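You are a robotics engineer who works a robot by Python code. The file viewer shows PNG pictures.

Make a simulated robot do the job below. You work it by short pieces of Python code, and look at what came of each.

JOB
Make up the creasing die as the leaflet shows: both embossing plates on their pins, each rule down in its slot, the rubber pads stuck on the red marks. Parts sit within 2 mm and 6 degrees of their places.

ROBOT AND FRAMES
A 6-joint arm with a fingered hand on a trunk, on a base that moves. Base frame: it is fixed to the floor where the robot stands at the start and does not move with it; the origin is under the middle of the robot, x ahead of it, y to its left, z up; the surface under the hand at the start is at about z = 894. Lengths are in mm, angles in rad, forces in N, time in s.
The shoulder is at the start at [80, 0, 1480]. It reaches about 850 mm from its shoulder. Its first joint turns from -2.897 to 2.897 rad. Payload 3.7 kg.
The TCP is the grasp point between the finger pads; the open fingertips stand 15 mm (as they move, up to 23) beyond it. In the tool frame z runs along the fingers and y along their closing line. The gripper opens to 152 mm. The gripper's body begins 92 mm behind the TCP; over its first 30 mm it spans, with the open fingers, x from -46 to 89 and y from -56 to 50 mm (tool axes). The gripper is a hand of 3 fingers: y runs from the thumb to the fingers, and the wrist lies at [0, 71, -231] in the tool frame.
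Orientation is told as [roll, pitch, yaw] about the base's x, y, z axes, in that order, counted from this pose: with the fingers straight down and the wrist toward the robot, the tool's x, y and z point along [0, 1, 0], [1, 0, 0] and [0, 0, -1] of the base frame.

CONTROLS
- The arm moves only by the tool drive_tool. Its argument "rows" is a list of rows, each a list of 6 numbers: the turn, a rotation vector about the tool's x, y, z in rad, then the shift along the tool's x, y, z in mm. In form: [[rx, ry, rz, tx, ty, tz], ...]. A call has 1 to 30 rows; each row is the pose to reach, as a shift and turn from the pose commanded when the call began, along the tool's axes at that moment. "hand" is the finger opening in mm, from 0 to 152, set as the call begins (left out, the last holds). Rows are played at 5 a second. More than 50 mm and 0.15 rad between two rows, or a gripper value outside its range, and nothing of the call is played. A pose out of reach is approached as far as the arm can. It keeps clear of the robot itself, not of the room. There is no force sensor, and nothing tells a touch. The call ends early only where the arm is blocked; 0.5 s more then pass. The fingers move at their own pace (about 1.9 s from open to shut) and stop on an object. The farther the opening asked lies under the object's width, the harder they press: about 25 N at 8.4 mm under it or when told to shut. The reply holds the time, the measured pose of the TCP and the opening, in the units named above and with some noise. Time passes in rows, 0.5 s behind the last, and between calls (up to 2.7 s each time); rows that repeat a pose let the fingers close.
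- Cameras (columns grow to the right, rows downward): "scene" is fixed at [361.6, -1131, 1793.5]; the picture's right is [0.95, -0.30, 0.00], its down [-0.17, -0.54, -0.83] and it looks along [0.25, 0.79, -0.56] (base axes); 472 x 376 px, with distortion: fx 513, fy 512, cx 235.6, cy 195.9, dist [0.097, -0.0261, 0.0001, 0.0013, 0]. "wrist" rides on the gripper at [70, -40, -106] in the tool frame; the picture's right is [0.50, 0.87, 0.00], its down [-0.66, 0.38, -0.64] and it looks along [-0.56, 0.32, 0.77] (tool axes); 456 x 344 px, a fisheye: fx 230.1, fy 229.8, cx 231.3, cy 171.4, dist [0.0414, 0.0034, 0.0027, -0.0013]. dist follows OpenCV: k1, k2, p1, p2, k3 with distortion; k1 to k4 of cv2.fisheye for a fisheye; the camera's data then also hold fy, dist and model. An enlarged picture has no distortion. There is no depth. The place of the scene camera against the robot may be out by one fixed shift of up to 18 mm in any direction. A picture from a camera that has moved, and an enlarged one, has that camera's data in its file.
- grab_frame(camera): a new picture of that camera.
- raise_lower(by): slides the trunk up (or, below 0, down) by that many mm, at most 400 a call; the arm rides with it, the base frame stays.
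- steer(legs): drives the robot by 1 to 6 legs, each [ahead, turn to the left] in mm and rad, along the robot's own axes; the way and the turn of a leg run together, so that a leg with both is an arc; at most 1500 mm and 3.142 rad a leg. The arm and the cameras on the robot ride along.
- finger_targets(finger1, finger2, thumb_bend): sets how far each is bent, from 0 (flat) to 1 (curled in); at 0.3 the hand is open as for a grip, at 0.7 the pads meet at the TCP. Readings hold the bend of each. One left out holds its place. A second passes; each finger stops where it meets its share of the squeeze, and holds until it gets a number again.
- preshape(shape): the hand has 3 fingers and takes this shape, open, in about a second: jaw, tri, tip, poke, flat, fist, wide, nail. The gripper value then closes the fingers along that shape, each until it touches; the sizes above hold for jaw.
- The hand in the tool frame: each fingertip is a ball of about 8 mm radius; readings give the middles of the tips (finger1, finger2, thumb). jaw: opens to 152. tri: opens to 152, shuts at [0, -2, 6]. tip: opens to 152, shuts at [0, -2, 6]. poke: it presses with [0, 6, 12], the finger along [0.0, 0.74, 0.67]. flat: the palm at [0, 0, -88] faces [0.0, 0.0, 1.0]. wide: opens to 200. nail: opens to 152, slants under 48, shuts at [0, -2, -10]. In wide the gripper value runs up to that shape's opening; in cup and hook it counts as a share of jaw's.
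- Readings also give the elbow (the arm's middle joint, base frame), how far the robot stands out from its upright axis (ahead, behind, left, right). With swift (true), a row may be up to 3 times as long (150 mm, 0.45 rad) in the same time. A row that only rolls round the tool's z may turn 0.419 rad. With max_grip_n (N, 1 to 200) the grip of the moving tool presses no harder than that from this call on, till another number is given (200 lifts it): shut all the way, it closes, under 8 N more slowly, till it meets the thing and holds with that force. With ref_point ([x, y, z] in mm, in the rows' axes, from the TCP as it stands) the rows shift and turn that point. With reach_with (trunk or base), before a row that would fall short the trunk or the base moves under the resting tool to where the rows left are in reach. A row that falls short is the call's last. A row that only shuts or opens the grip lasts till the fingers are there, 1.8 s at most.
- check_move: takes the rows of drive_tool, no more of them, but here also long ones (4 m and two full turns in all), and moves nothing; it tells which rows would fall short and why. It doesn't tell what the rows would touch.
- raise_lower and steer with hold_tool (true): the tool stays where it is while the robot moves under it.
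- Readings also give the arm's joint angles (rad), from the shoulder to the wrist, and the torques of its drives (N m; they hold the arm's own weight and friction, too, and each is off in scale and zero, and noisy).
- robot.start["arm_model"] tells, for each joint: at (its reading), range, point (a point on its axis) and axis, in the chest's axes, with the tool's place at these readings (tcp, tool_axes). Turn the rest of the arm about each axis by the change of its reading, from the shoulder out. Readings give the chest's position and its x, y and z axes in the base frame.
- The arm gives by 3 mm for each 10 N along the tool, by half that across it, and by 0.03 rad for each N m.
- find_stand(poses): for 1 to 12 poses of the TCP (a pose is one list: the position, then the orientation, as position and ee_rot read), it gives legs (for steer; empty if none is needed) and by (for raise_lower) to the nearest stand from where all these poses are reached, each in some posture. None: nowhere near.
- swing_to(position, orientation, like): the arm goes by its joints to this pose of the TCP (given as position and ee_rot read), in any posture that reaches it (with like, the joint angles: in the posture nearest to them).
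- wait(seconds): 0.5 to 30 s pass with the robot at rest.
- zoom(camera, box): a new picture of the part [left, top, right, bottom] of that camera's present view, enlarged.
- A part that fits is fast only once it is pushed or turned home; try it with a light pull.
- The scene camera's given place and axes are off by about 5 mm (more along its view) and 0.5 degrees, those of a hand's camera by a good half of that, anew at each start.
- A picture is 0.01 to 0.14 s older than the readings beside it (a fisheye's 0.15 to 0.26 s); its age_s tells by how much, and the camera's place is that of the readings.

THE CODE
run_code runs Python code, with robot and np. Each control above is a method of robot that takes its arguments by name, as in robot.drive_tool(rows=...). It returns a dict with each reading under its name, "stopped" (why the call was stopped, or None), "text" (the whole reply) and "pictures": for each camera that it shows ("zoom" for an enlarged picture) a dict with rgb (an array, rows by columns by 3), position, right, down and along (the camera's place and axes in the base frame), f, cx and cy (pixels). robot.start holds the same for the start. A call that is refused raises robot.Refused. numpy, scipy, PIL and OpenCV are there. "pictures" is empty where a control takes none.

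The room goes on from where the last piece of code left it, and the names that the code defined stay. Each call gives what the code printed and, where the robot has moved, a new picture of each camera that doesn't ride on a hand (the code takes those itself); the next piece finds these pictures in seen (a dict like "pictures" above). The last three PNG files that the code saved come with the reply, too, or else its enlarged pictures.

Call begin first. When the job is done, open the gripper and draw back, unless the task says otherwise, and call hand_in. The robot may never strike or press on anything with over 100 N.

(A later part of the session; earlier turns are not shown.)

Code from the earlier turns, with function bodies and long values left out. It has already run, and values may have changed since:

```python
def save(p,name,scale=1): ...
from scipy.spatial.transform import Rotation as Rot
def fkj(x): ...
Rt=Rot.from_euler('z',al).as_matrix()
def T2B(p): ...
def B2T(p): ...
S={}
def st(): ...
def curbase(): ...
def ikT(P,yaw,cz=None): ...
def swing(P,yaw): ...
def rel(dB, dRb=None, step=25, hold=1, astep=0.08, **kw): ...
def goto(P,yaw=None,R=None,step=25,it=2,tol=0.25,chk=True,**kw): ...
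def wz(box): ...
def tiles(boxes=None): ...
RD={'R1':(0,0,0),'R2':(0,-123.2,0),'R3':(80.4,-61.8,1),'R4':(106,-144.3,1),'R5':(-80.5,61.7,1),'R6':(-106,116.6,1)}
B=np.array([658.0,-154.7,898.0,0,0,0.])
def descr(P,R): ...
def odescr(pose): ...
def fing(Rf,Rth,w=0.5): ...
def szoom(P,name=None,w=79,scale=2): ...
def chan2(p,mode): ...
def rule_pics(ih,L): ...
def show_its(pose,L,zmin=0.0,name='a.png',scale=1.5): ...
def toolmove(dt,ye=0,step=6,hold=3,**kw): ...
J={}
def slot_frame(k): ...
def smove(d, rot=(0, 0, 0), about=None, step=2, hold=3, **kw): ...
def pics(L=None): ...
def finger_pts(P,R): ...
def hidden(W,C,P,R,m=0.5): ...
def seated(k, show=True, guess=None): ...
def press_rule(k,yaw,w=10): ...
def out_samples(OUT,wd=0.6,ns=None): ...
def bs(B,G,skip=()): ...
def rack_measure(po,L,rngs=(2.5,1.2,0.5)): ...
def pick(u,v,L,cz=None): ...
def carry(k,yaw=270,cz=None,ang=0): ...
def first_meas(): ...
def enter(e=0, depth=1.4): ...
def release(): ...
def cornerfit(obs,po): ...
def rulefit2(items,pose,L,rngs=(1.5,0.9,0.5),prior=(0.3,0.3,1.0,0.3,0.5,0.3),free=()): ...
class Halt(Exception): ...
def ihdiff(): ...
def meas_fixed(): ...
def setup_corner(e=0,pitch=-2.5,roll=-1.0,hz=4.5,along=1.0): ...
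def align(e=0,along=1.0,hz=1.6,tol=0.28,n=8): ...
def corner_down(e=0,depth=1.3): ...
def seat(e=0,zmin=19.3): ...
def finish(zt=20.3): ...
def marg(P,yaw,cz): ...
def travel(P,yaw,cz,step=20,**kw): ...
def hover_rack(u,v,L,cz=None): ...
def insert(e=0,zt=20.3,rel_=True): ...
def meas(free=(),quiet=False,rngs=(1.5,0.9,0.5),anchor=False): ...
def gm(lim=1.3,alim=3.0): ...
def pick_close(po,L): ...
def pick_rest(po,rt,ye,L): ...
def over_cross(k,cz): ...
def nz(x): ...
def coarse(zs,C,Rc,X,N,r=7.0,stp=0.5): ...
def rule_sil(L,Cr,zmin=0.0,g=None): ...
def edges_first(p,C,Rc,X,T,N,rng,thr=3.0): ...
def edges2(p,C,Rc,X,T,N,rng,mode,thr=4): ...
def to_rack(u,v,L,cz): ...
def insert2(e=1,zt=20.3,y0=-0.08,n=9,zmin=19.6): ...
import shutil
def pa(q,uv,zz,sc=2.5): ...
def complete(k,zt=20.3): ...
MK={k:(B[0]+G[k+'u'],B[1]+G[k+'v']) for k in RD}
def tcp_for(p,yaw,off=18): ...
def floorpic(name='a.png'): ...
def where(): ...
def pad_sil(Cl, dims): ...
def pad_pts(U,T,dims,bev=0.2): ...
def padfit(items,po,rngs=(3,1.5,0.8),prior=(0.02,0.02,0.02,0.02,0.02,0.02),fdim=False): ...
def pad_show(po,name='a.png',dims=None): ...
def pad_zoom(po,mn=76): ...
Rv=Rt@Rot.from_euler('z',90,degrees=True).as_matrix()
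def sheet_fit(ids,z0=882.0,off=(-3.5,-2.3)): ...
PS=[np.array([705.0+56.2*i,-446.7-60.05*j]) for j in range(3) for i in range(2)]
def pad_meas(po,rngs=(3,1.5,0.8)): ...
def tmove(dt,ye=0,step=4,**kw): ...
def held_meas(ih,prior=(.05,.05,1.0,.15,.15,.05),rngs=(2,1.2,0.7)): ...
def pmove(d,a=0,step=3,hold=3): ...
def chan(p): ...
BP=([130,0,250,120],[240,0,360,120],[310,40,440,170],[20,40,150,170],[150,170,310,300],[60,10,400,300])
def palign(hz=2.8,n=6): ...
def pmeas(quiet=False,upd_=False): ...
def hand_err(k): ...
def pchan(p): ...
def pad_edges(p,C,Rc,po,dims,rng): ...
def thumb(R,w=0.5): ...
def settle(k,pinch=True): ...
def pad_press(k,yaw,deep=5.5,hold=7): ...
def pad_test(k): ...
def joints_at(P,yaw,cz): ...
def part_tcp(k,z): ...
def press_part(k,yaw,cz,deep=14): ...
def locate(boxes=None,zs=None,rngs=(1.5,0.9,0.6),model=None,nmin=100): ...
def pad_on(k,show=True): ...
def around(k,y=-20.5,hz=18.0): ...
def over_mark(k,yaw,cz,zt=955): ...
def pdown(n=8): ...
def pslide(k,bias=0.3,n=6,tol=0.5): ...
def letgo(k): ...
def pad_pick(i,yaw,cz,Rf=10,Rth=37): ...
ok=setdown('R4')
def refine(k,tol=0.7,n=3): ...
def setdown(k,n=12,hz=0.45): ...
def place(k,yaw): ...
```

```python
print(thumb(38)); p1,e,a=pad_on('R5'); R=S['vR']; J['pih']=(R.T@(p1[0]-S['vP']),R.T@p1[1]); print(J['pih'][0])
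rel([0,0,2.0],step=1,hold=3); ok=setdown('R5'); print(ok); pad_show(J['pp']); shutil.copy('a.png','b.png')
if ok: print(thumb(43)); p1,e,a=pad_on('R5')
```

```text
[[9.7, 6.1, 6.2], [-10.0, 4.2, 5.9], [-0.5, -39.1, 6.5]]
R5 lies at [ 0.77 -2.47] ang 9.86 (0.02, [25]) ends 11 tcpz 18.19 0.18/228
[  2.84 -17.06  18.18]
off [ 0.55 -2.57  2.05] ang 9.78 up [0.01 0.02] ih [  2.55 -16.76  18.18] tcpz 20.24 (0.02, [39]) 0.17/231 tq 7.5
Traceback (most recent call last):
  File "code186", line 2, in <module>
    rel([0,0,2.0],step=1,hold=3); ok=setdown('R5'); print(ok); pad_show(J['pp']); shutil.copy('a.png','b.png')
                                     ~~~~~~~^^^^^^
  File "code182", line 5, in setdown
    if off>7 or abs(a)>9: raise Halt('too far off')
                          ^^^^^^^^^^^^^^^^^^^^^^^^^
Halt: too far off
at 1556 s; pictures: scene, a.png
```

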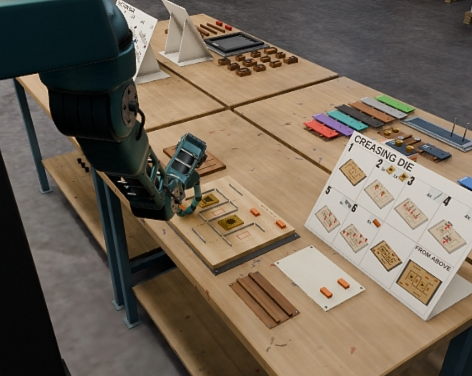

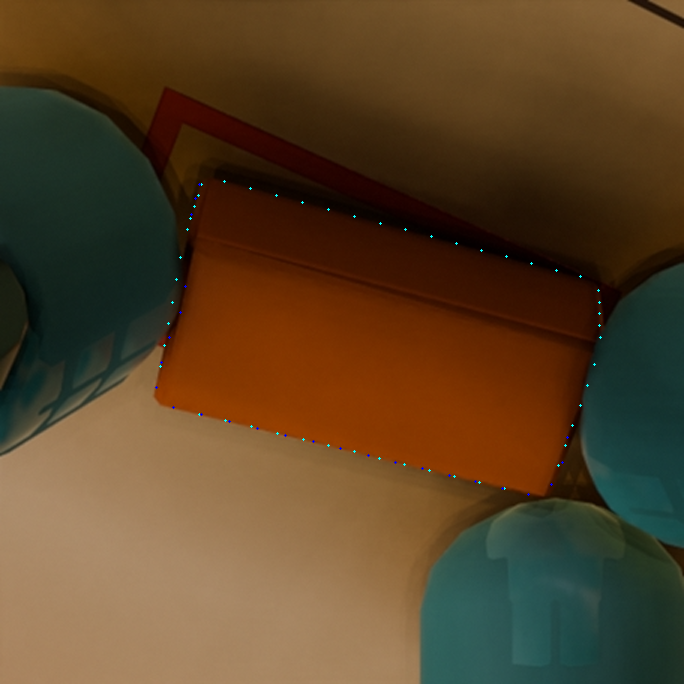

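```python
rel([0,0,-1.7],step=1,hold=3); pmeas(upd_=True); thumb(43); thumb(48); tmove([0,2.5,-0.6],step=1); rel([0,0,3],step=1.5,hold=0); rel([0,0,12],step=4,hold=3)
def pad_on(k,show=True,a0=0):
    Rk=(Rv if RD[k][2] else Rt)@Rot.from_euler('z',a0,degrees=True).as_matrix(); c=np.array(MK[k]); z=pad_zoom((T2B([*c,B[2]]),Rk)); d=locate(zs=[z]+tiles(BP),nmin=80)
    its=[(z,S['C'],S['Rc'],1)]; ax=B2T(Rk[:,0])[:2]; res=[]
    for s in (0,-3,3,-6,6):
        p1,ft,dm=padfit(its,(T2B([*(c+s*ax),B[2]]),Rk),rngs=(3,2,1.2,0.7),prior=(.02,.02,30,30,30,.02)); ne=int((S['pE'][0][:,3]==0).sum()); res.append((ft[1][0]+2*ne,p1,ft,S['pE'],ne))
        if ne>=9 and ft[1][0]>=28: break
    _,p1,ft,S['pE'],ne=max(res,key=lambda r:r[0]); o=odescr(p1); e=o[:3]-[*c,B[2]]; a=(o[5]-90*RD[k][2]+90)%180-90
    print(k,'lies at',e[:2],'ang %.2f'%a,ft,'ends',ne,'tcpz %.2f'%(d[2]-B[2]),'%.2f/%d'%S['fit'])
    if show: pad_show(p1)
    return p1,e,a
p1,e,a=pad_on('R5',a0=9); print(descr(S['vP'],S['vR']))
```

```text
off [ 0.47 -2.47  0.06] ang 9.51 up [ 0.02 -0.01] ih [  2.47 -16.76  18.18] tcpz 18.25 (0.05, [36]) 0.18/231 tq 8.1
R5 lies at [ 0.73 -0.54] ang 5.52 (0.08, [48]) ends 19 tcpz 34.03 0.18/285
[ 570.21 -110.57  932.03   -0.08   -0.01  266.29]
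at 1564 s; pictures: scene, a.png
```

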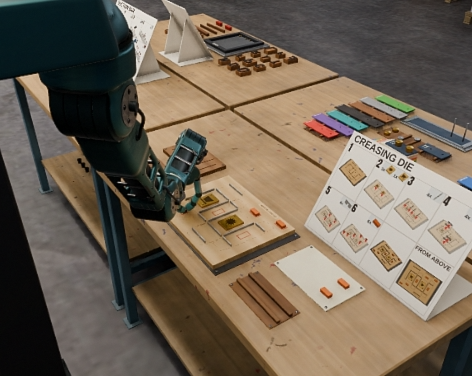

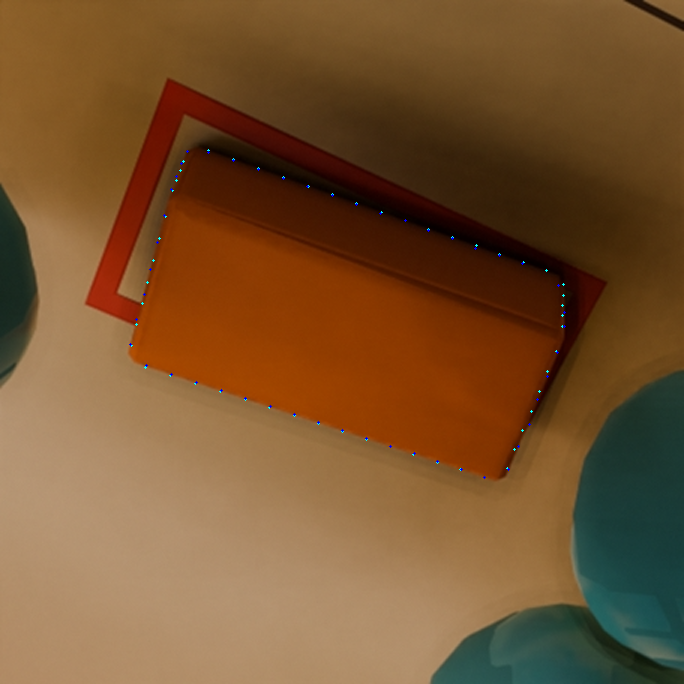

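```python
def regrip(k,a0=0):
    fing(16,50,0.5); fing(10,48,1.0); p1,e,a=pad_on(k,a0=a0); R=S['vR']; t=R.T@(p1[0]-S['vP']); ax=R.T@p1[1][:,0]; ye=np.degrees(np.arctan(-ax[0]/ax[1]))
    c,s=np.cos(np.radians(ye)),np.sin(np.radians(ye)); w=np.array([0.3*c+20.3*s,0.3*s-20.3*c,t[2]]); tmove(t-w,ye)
    p1=around(k,y=-20.0); R=S['vR']; t=R.T@(p1[0]-S['vP']); ax=R.T@p1[1][:,0]; print('yaw err',np.degrees(np.arctan(-ax[0]/ax[1])))
    print(thumb(37,1.0)); J['pih']=(np.array([0.3,-17.6,t[2]]),R.T@p1[1]); J['mark']=k
    rel([0,0,4],step=1,hold=3); pmeas(upd_=True); pad_show(J['pp'])
regrip('R5',5)
```

```text
tips [[14.8, 8.2, 6.0], [-13.8, 7.8, 6.8], [-0.4, -49.7, 6.3]] [0.66, 0.66, 0.48]
tips [[9.1, 4.0, 5.1], [-9.0, 4.7, 6.2], [0.2, -48.0, 5.9]] [0.69, 0.69, 0.49]
R5 lies at [ 0.72 -0.54] ang 5.47 (0.07, [49]) ends 19 tcpz 33.96 0.16/274
R5 lies at [ 0.74 -0.56] ang 5.34 (0.07, [49]) ends 19 tcpz 34.49 0.16/318
R5 lies at [ 0.79 -0.56] ang 5.22 (0.03, [37]) ends 21 tcpz 30.44 0.17/308
R5 lies at [ 0.74 -0.53] ang 5.26 (0.09, [46]) ends 17 tcpz 18.87 0.18/270
R5 lies at [ 0.72 -0.57] ang 5.30 (0.08, [50]) ends 20 tcpz 17.79 0.19/269
in tool [  0.89 -20.63  17.89]
yaw err -0.2578271280546521
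[[8.7, 5.0, 7.5], [-8.8, 5.7, 6.1], [-0.3, -39.1, 5.6]]
off [ 0.51 -3.17  3.55] ang 8.00 up [ 0.06 -0.02] ih [  0.4  -17.71  17.9 ] tcpz 21.37 (0.05, [36]) 0.16/272 tq 7.7
at 1576 s; pictures: scene, a.png
```

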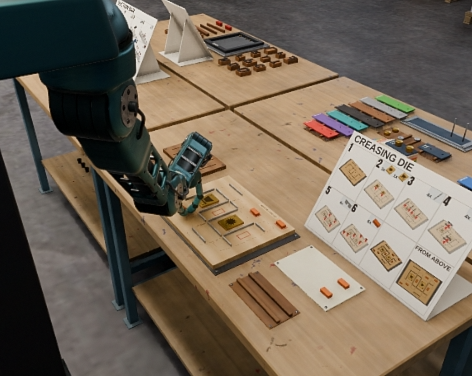

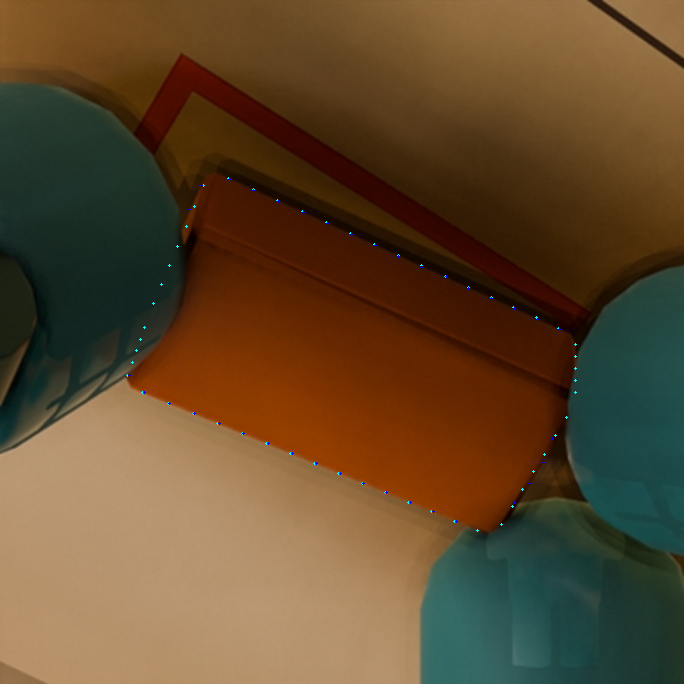

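```python
ok=setdown('R5'); print(ok); pad_show(J['pp']); shutil.copy('a.png','b.png')
if ok: print(thumb(43)); p1,e,a=pad_on('R5')
```

```text
off [ 0.5  -3.2   3.53] ang 8.02 up [ 0.08 -0.04] ih [  0.39 -17.68  17.91] tcpz 21.36 (0.06, [36]) 0.17/273 tq 7.7
off [-0.16 -1.57  2.26] ang 0.01 up [ 0.22 -0.09] ih [  0.44 -17.74  17.91] tcpz 20.09 (0.03, [35]) 0.18/234 tq 8.1
off [-0.04 -1.52  1.12] ang -0.00 up [ 0.17 -0.12] ih [  0.41 -17.69  17.92] tcpz 18.95 (0.04, [36]) 0.18/245 tq 7.9
off [-0.08 -1.5   1.14] ang 0.08 up [ 0.2  -0.12] ih [  0.4  -17.74  17.93] tcpz 18.98 (0.04, [35]) 0.17/236 tq 6.9
off [-0.04 -1.52  0.17] ang -0.32 up [ 0.18 -0.14] ih [  0.4  -17.65  17.93] tcpz 18.01 (0.03, [28]) 0.18/232 tq 7.2
True
[[8.7, 5.0, 7.5], [-8.8, 5.7, 6.1], [0.3, -45.6, 6.3]]
R5 lies at [ 0.64 -0.17] ang -1.38 (0.01, [31]) ends 16 tcpz 17.87 0.18/235
at 1582 s; pictures: scene, b.png, a.png
```

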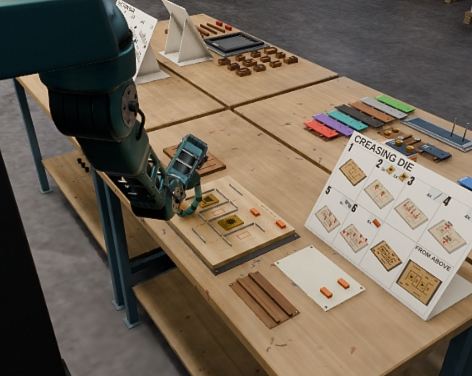

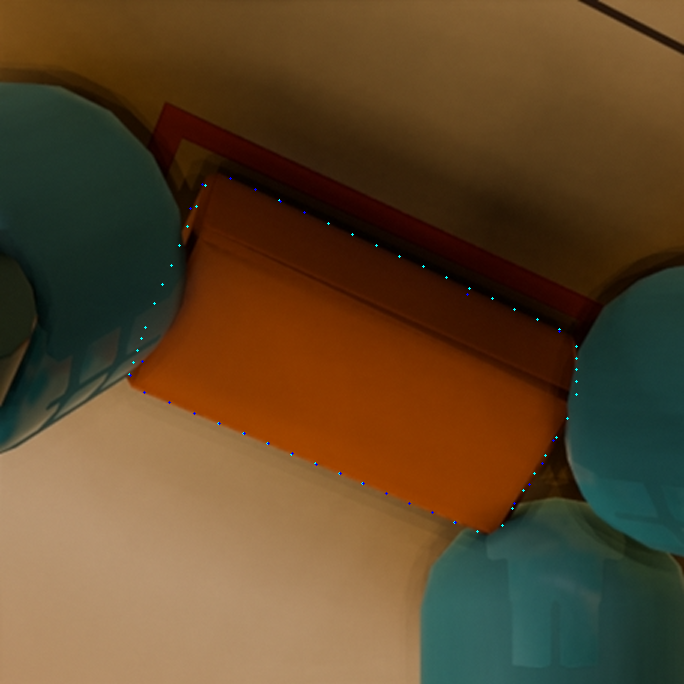

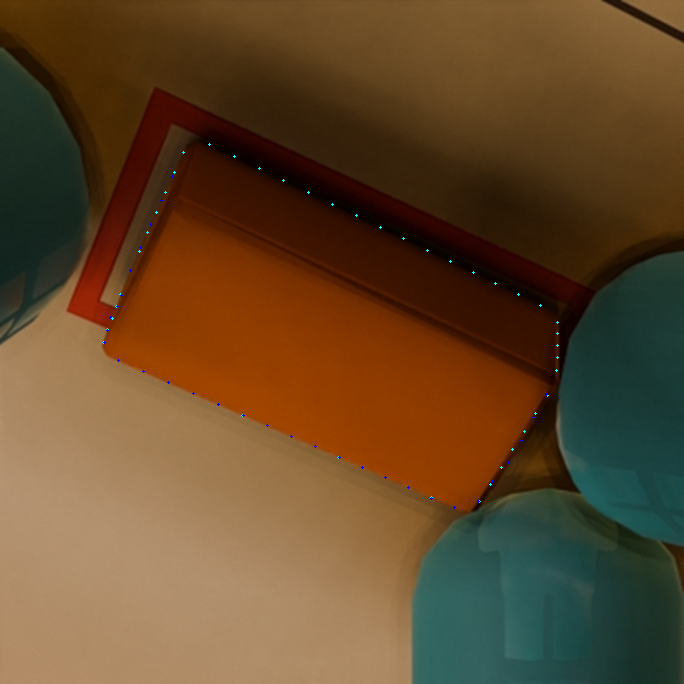

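```python
p1,e,a=letgo('R5')
if np.hypot(*e[:2])<0.95: p1,e,a=pad_press('R5',270,deep=17,hold=16)
for i in (4,5): print(i,[round(float(min(marg([*tcp_for(PS[i],90,21)[:2],z],90,c) for z in (900,962))),2) for c in (1340,1380,1405,1430,1474)])
for k in ('R1','R2'): print(k,[round(float(min(marg([*tcp_for(MK[k],180,18)[:2],z],180,c) for z in (905,962))),2) for c in (1340,1380,1405,1430,1474)],ikT([*tcp_for(MK[k],180,18)[:2],915],180,1474))
for y in (270,90): print(y,[ikT([u,-400,1060],y,1470) for u in (660,700,720)])
```

```text
R5 lies at [ 0.59 -0.25] ang -1.29 (0.07, [39]) ends 20 tcpz 37.43 0.16/290
press: from [ 0.33 -0.5  30.11] to [ 0.18 -0.89 26.44] [0.27 0.79] tq [-0.31, 16.71, 2.11, 7.69, 0.64, 0.31, -0.06] [-0.42, 4.08, 1.31, -2.41, -0.58, 0.79, -0.58] None [[4.6, 3.1, 6.1], [-4.6, 3.6, 5.4], [-0.7, -7.5, 5.3]]
R5 lies at [ 0.57 -0.25] ang -1.27 (0.06, [48]) ends 18 tcpz 37.80 0.17/330
4 [-0.01, 0.07, 0.13, 0.2, 0.32]
5 [0.1, 0.2, 0.26, 0.3, -9.0]
R1 [0.39, 0.5, 0.57, 0.64, 0.58] (array([-0.81,  0.53,  0.98, -0.56, -1.05, -2.18]), np.float64(0.8257532462310699))
R2 [0.26, 0.3, 0.33, 0.36, 0.42] (array([-0.56,  0.24,  1.45, -0.39, -1.1 , -2.51]), np.float64(0.4902719326255687))
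270 [(array([-0.04,  0.43,  1.72,  0.78, -1.99,  2.  ]), np.float64(0.01899669570185858)), (array([-0.04,  0.54,  1.53,  0.76, -1.93,  1.93]), np.float64(0.07894129583927567)), (array([-0.04,  0.6 ,  1.42,  0.74, -1.89,  1.89]), np.float64(0.11473264912281045))]
90 [(array([-0.37,  0.51,  1.59, -0.83, -2.19, -1.68]), np.float64(-0.18388269199438945)), (array([-0.34,  0.62,  1.39, -0.79, -2.11, -1.62]), np.float64(-0.10098073133035612)), (array([-0.33,  0.68,  1.27, -0.76, -2.06, -1.59]), np.float64(-0.05327366278685197))]
at 1601 s; pictures: scene, b.png, a.png
```

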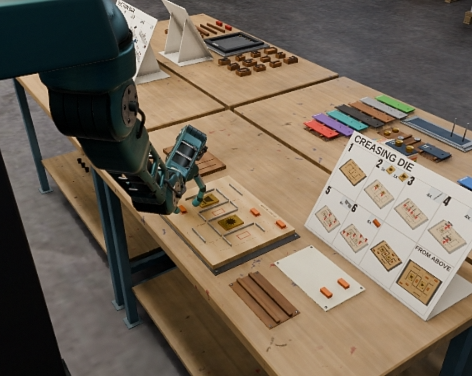

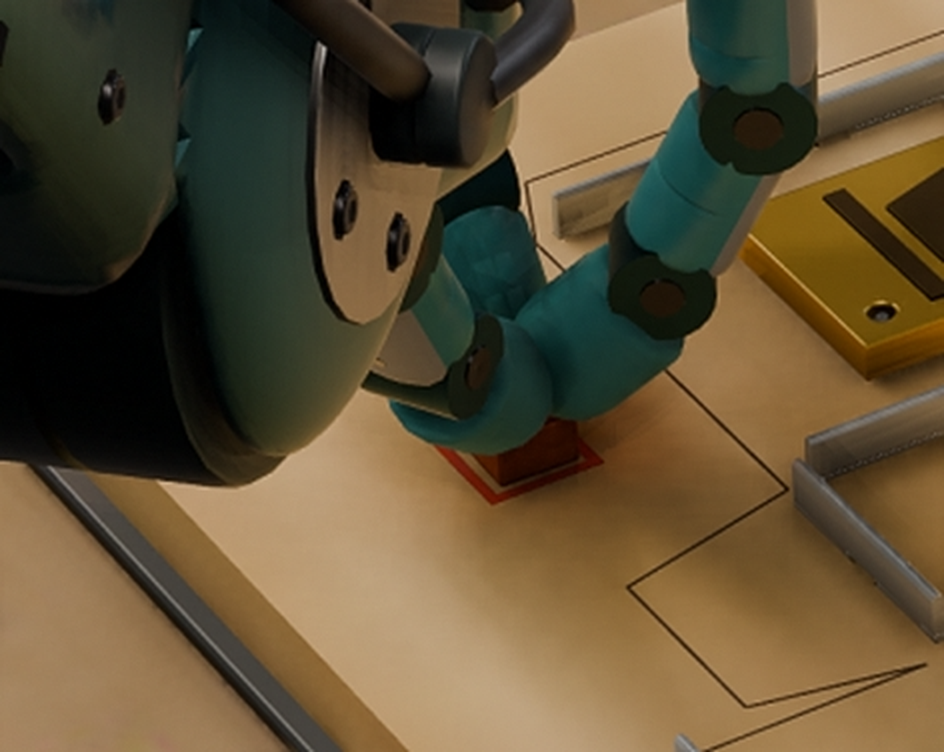

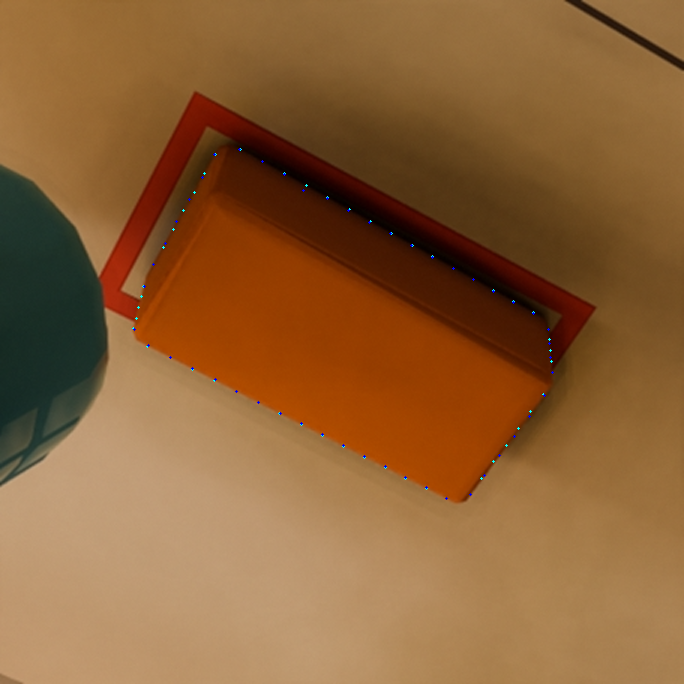

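```python
cz=1469
PA,PB=[640,-260,1060],[640,-260,1060]
xa,ma=ikT(PA,250,cz); xb,mb=ikT(PB,165,cz); print(xa,ma,xb,mb)
b=curbase(); Rb=Rot.from_euler('z',b[2]).as_matrix()
for t in np.linspace(0,1,9):
    p,R,_,_=fkj(xa+t*(xb-xa)); W=lambda q:B2T(Rb@(p+R@np.array(q))+[b[0],b[1],cz]); print(np.round(W([0,0,15])),np.round(W([85,-50,-106])))
print([round(float(marg([573+t*67,-98-t*162,965+t*95],270-t*20,cz)),2) for t in np.linspace(0,1,6)])
p=tcp_for(PS[4],90,21); print([round(float(marg([640+t*(p[0]-640),-260+t*(p[1]+260),975],165-t*75,cz)),2) for t in np.linspace(0,1,9)])
print([round(float(marg([640+t*(p[0]-640),-260+t*(p[1]+260),975],165-min(1,1.6*t)*75,cz)),2) for t in np.linspace(0,1,9)])
```

```text
[-0.41  0.4   1.78  0.49 -1.65  2.5 ] 0.3572383351060644 [-0.65  0.41  1.76 -0.53 -1.68 -2.43] 0.3285331241055611
[ 640. -260. 1045.] [ 737. -242. 1166.]
[ 708. -283. 1056.] [ 732. -204. 1189.]
[ 762. -273. 1090.] [ 702. -170. 1190.]
[ 787. -236. 1124.] [ 660. -156. 1168.]
[ 778. -188. 1138.] [ 623. -173. 1134.]
[ 744. -154. 1124.] [ 603. -219. 1105.]
[ 699. -153. 1090.] [ 607. -279. 1099.]
[ 661. -192. 1056.] [ 631. -330. 1122.]
[ 640. -260. 1045.] [ 666. -355. 1166.]
[0.7, 0.64, 0.57, 0.5, 0.43, 0.36]
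[0.58, 0.52, 0.47, 0.43, 0.39, 0.35, 0.32, 0.29, 0.27]
[0.58, 0.48, 0.37, 0.27, 0.18, 0.09, 0.15, 0.2, 0.27]
at 1601 s; pictures: none, as the robot has not moved
```

```python
rel([0,0,975-B2T(S['P'])[2]],step=10); goto(PA,250,it=1,step=15); st(); swing(PB,165); st()
assert S['r']['joint angles'][6]<-2
goto([670,-400,1000],130,it=1,step=15); st()
pad_pick(4,90,1469,Rf=9.5,Rth=36.5)
```

```text
T [ 641.88 -260.74 1060.6 ] rp [-0.004, -0.003] yawT 250.39 q [-0.41  0.41  1.77  0.49 -1.66  2.5 ] cz 1467.9 w 50.1 t 1605.2
ik [-0.65  0.42  1.76 -0.53 -1.68 -2.43] 0.32508022077298926
T [ 640.18 -259.09 1060.1 ] rp [0.0, 0.003] yawT 164.97 q [-0.65  0.41  1.76 -0.54 -1.68 -2.43] cz 1467.9 w 50.1 t 1611.1
T [ 668.42 -401.06 1000.7 ] rp [-0.004, -0.001] yawT 130.06 q [-0.36  0.34  1.65 -0.65 -1.67 -2.09] cz 1467.9 w 50.1 t 1613.8
tips [[9.2, 5.1, 5.9], [-8.5, 5.3, 5.5], [-0.1, -48.4, 5.4]] [0.69, 0.69, 0.49]
T [ 704.81 -545.44  936.1 ] rp [-0.001, 0.002] yawT 89.96 q [-0.03  0.5   1.13 -0.7  -1.63 -1.59] cz 1467.9 w 39.4 t 1620.2
pad [ 703.04 -566.47  883.94   -0.      0.     89.87] (0.08, [48]) in tool [  2.32 -20.62  51.51] yaw err -0.04 tilt [-0.17  0.09]
pad [ 702.77 -566.64  883.87   -0.      0.     89.97] (0.07, [48]) in tool [ -0.1  -20.31  30.76] yaw err -0.02 tilt [-0.14  0.05]
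pad [ 701.84 -566.47  883.54   -0.      0.     89.96] (0.07, [48]) in tool [  0.58 -20.04  19.14] yaw err 0.02 tilt [-0.1   0.08]
pad [ 701.91 -566.28  883.25   -0.      0.     89.94] (0.06, [48]) in tool [  0.39 -19.89  19.41] yaw err 0.04 tilt [-0.09  0.09]
pad [ 703.84 -567.32  884.     -0.      0.     89.87] (0.07, [50]) in tool [ -0.43 -20.51  17.57] yaw err 0.03 tilt [-0.19  0.12]
[[8.7, 4.6, 7.3], [-10.6, 6.2, 7.5], [0.1, -37.2, 5.8]]
held [ 703.64 -561.98  901.      0.01    0.04   87.25] (0.09, [32]) in tool [ -0.59 -16.84  17.59]
at 1630 s; pictures: scene, a.png, b.png
```

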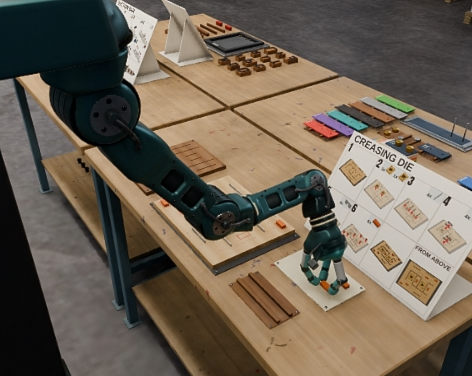

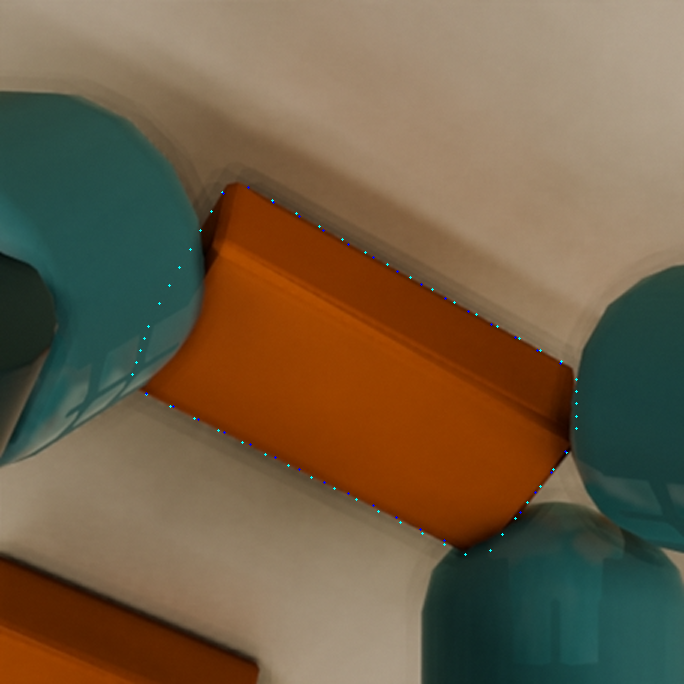

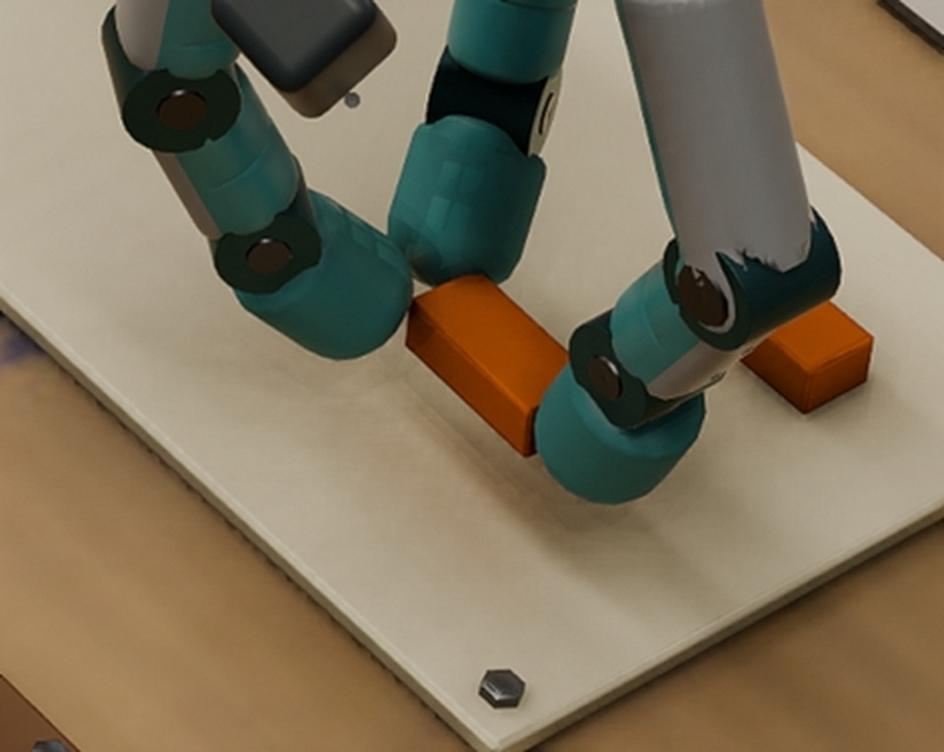

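```python
rel([0,0,965-B2T(S['P'])[2]],step=10); goto([670,-420,965],135,it=1,step=15); over_mark('R2',180,1469,zt=962); pmeas(upd_=True)
e,a=J['pe'],J['pa']; b=2.0*B2T(S['vR'][:,1]); pmove(np.array([b[0],b[1],4.5])-e,-a); pmeas(upd_=True); pad_show(J['pp']); szoom([*MK['R2'],B[2]+8],'b.png',w=50); save(wz([120,60,330,270]),'c.png',2)
```

```text
T [ 640.39 -285.85  931.7 ] rp [0.003, 0.0] yawT 182.56 q [-0.55  0.24  1.53 -0.35 -1.16 -2.6 ] cz 1467.9 w 28.7 t 1639.0
off [-1.04 -0.39 16.1 ] ang 0.02 up [0.12 0.2 ] ih [ -0.67 -16.73  17.6 ] tcpz 33.71 (0.06, [34]) 0.24/378 tq 7.4
off [-0.84 -0.2   4.42] ang -0.06 up [0.14 0.25] ih [ -0.65 -16.82  17.61] tcpz 22.05 (0.06, [33]) 0.23/333 tq 7.6
at 1641 s; pictures: scene, a.png, b.png, c.png
```

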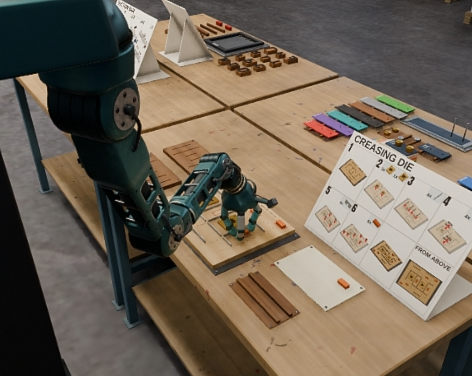

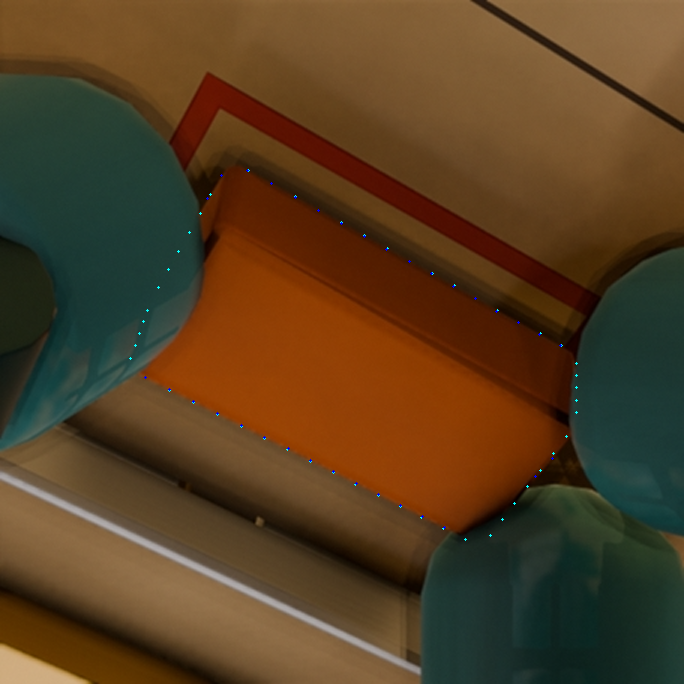

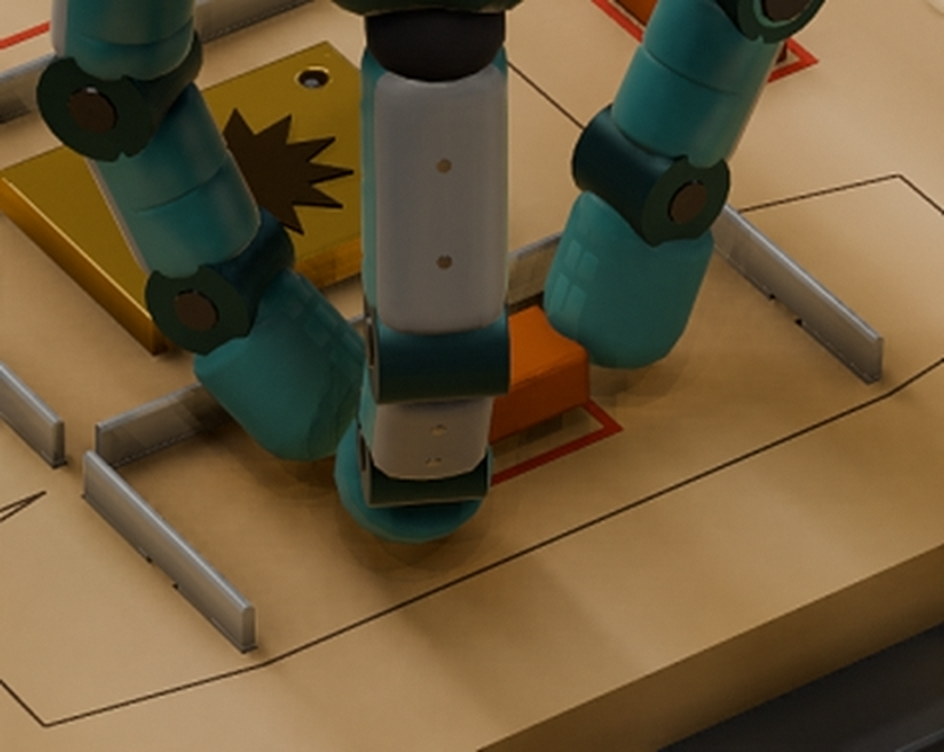

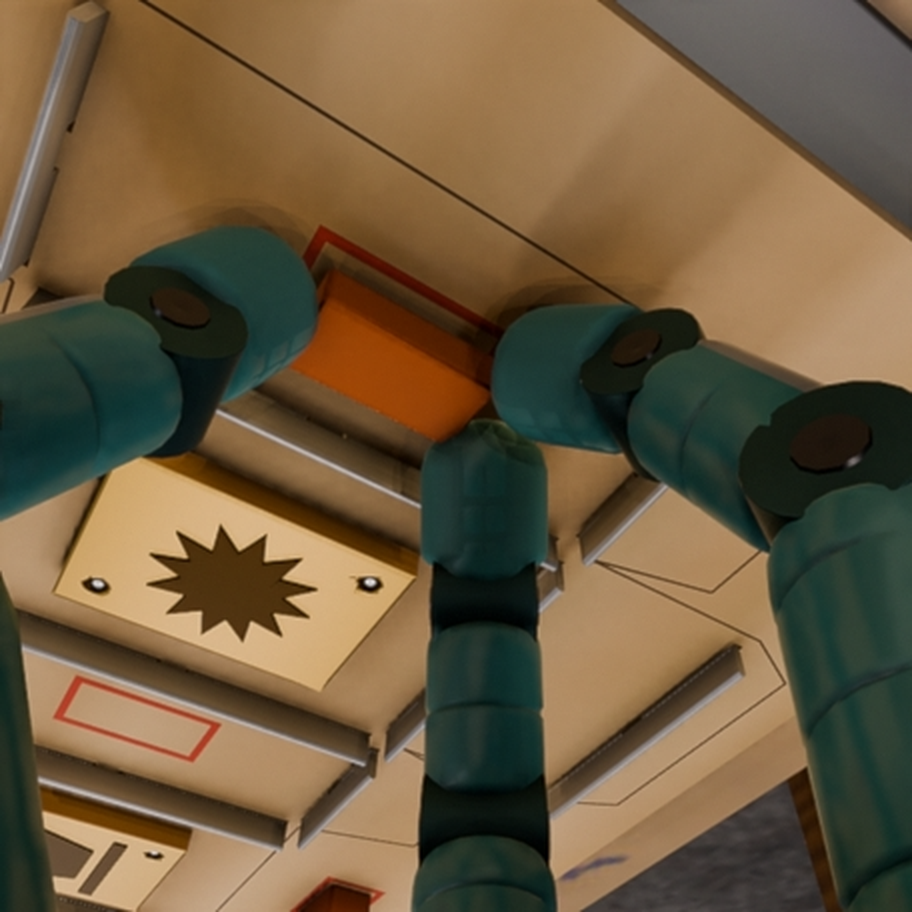

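```python
ok=setdown('R2',hz=0.6); print(ok,S['r']['fingertips']); pad_show(J['pp']); shutil.copy('a.png','b.png')
if ok: print(thumb(43)); p1,e,a=pad_on('R2'); print(S['vR'].T@(p1[0]-S['vP']))
```

```text
off [-0.9  -0.19  4.4 ] ang -0.11 up [0.11 0.23] ih [ -0.67 -16.76  17.62] tcpz 22.05 (0.05, [33]) 0.24/337 tq 7.6
off [-2.39 -0.02  0.9 ] ang -0.16 up [0.06 0.2 ] ih [ -0.68 -16.79  17.63] tcpz 18.55 (0.06, [33]) 0.24/320 tq 8.1
True [[8.7, 4.6, 7.3], [-10.6, 6.2, 7.5], [0.1, -37.2, 5.8]]
[[9.2, 4.8, 6.5], [-8.1, 5.3, 6.0], [0.3, -45.0, 6.1]]
R2 lies at [0.3  0.16] ang 2.10 (0.13, [48]) ends 18 tcpz 18.62 0.24/327
[ -0.73 -19.53  18.6 ]
at 1643 s; pictures: scene, b.png, a.png
```

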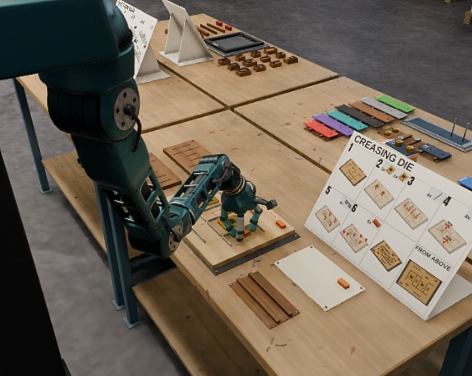

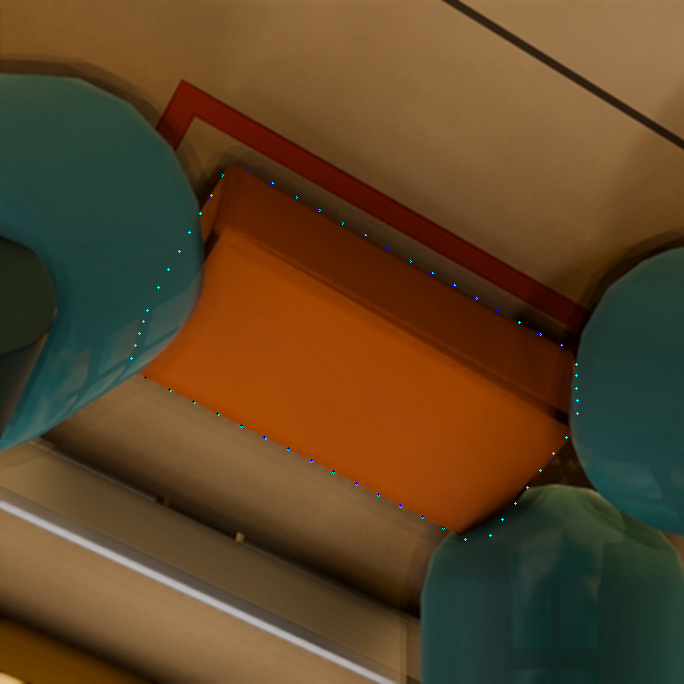

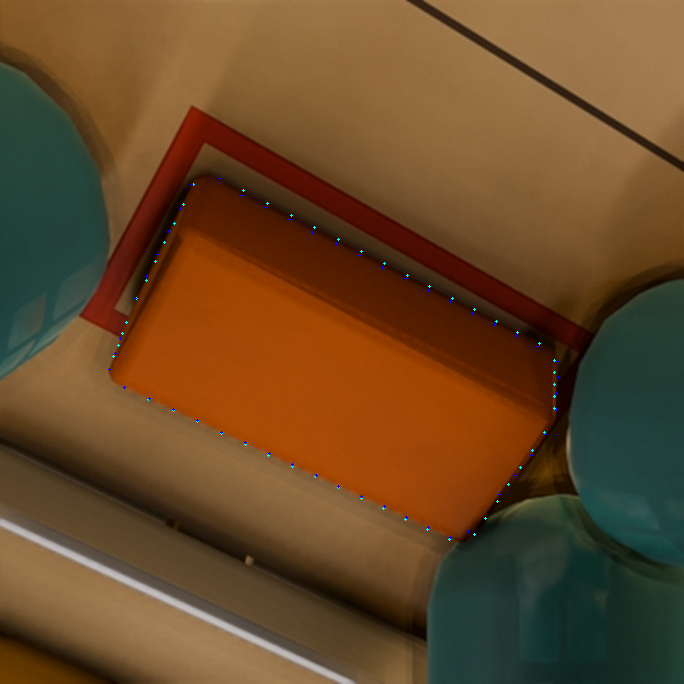

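```python
p1,e,a=letgo('R2')
if np.hypot(*e[:2])<0.95: p1,e,a=pad_press('R2',180,deep=17,hold=16)
```

```text
R2 lies at [0.21 0.13] ang 2.33 (0.03, [49]) ends 19 tcpz 38.58 0.25/379
press: from [ 0.07 -0.43 29.05] to [-0.67 -0.4  26.72] [-0.24  0.51] tq [0.29, 13.6, 1.14, 7.79, -0.4, 0.33, 0.07] [0.64, 0.36, 1.75, -4.07, 0.58, 0.56, 0.41] None [[4.1, 2.9, 6.6], [-5.5, 3.4, 6.3], [-0.2, -5.6, 5.1]]
R2 lies at [0.24 0.19] ang 2.36 (0.11, [46]) ends 17 tcpz 36.03 0.27/389
at 1662 s; pictures: scene, b.png, a.png
```

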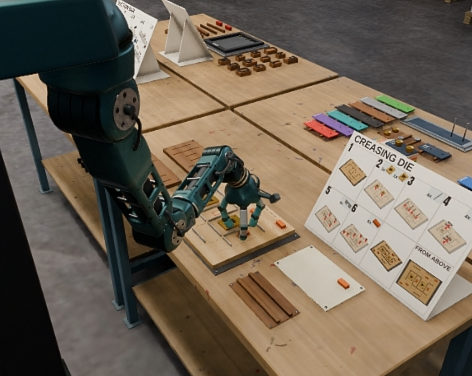

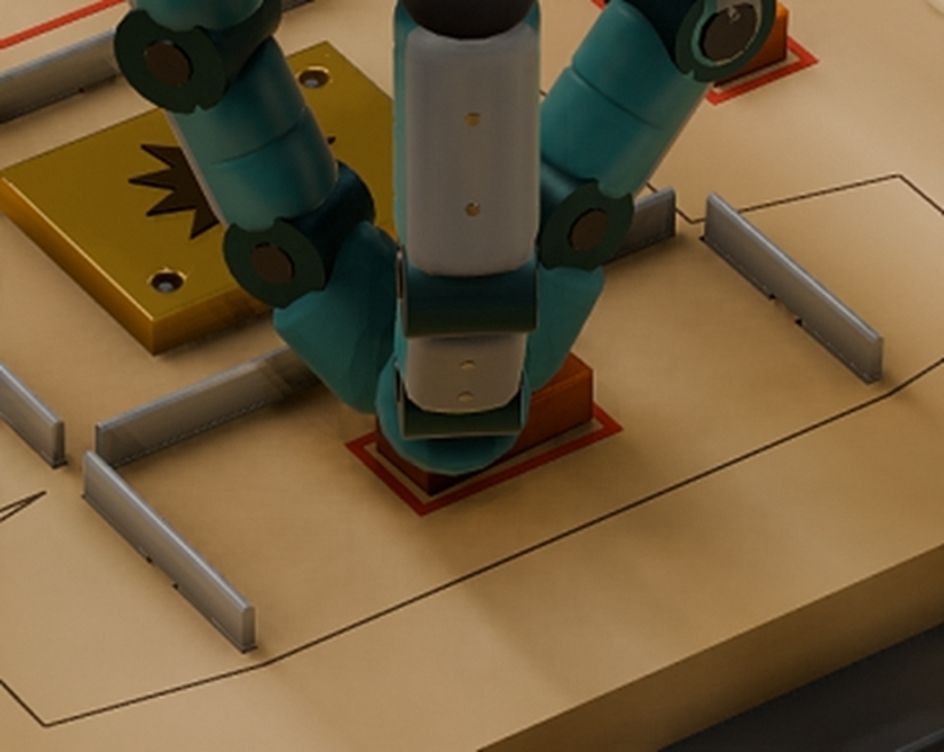

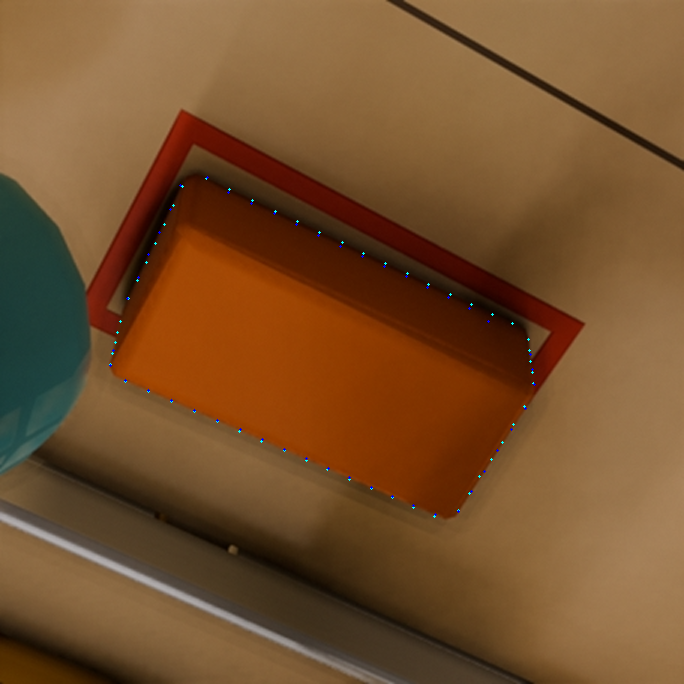

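```python
rel([0,0,965-B2T(S['P'])[2]],step=10); travel([690,-430,965],130,1420,step=15); pad_pick(5,90,1420,Rf=9.5,Rth=37.5); print(S['r']['fingertips'])
```

```text
tips [[9.0, 5.1, 6.2], [-9.0, 5.8, 5.4], [0.1, -48.1, 6.4]] [0.69, 0.69, 0.49]
T [ 760.26 -544.86  934.9 ] rp [-0.002, -0.002] yawT 89.78 q [-0.03  0.71  0.9  -0.7  -1.61 -1.58] cz 1426.4 w 39.1 t 1674.3
pad [ 759.6  -567.44  883.08   -0.      0.     89.95] (0.08, [48]) in tool [  1.1  -21.74  50.72] yaw err -0.16 tilt [-0.15 -0.11]
pad [ 760.45 -566.68  884.07   -0.      0.     89.78] (0.05, [50]) in tool [ -1.34 -19.91  31.15] yaw err -0.09 tilt [-0.14 -0.16]
pad [ 760.   -566.13  885.22   -0.      0.     89.85] (0.06, [50]) in tool [  1.71 -20.5   19.62] yaw err -0.14 tilt [-0.18 -0.12]
pad [ 759.78 -566.32  884.09   -0.      0.     89.87] (0.06, [50]) in tool [ -0.23 -20.63  18.77] yaw err -0.14 tilt [-0.13 -0.04]
pad [ 759.72 -566.1   883.01   -0.      0.     89.93] (0.07, [48]) in tool [  0.17 -20.13  17.66] yaw err -0.17 tilt [-0.15 -0.03]
[[9.0, 5.1, 6.2], [-9.0, 5.8, 5.4], [-0.4, -39.1, 5.3]]
held [ 758.59 -562.64  901.34    0.05   -0.1    88.72] (0.07, [34]) in tool [  0.02 -17.58  17.68]
[[9.0, 5.1, 6.2], [-9.0, 5.8, 5.4], [-0.4, -39.1, 5.3]]
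at 1685 s; pictures: scene, a.png, b.png
```

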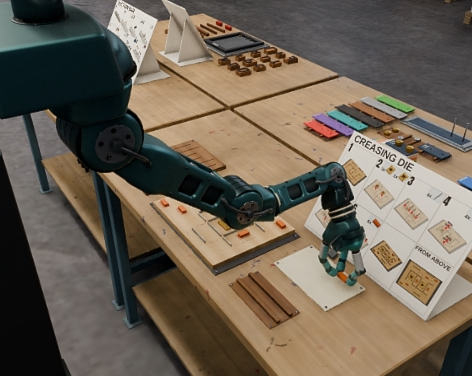

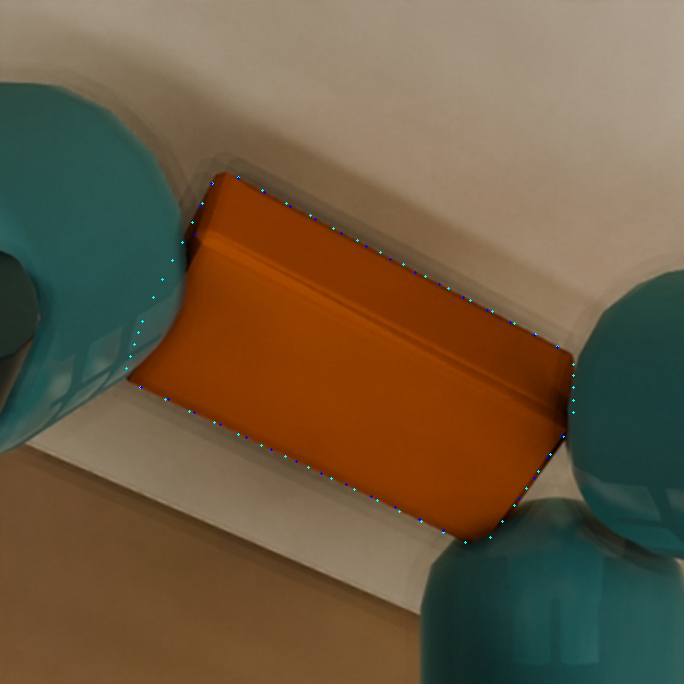

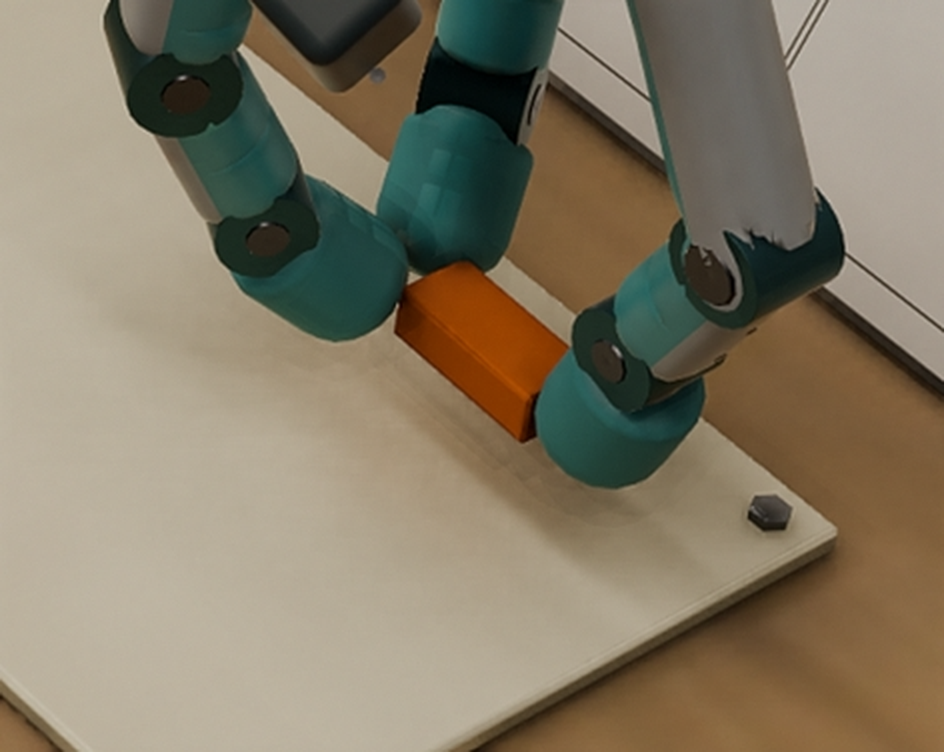

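```python
rel([0,0,968-B2T(S['P'])[2]],step=10); goto([680,-380,968],135,it=1,step=15); over_mark('R1',180,1426,zt=968); pmeas(upd_=True)
for j in range(3):
    e,a=J['pe'],J['pa']; b=1.4*B2T(S['vR'][:,1]); d=np.array([b[0],b[1],5.0])-e
    if np.abs(d).max()<0.8 and abs(d[1])<0.5 and abs(a)<0.7: break
    pmove(d*(1 if j==0 else 0.75),-a if abs(a)>0.6 else 0); pmeas(upd_=True)
pad_show(J['pp']); szoom([*MK['R1'],B[2]+8],'b.png',w=50)
```

```text
T [ 640.71 -153.07  932.2 ] rp [0.0, -0.003] yawT 181.01 q [-0.81  0.51  1.27 -0.49 -1.28 -2.34] cz 1423.6 w 29.6 t 1694.8
off [-1.51  0.51 16.48] ang -0.22 up [0.2  0.03] ih [ -0.02 -17.6   17.69] tcpz 34.23 (0.06, [34]) 0.19/320 tq 7.5
off [-1.78 -0.08  4.36] ang -0.37 up [0.16 0.02] ih [  0.   -17.76  17.68] tcpz 22.10 (0.02, [34]) 0.21/304 tq 7.5
at 1696 s; pictures: scene, a.png, b.png
```

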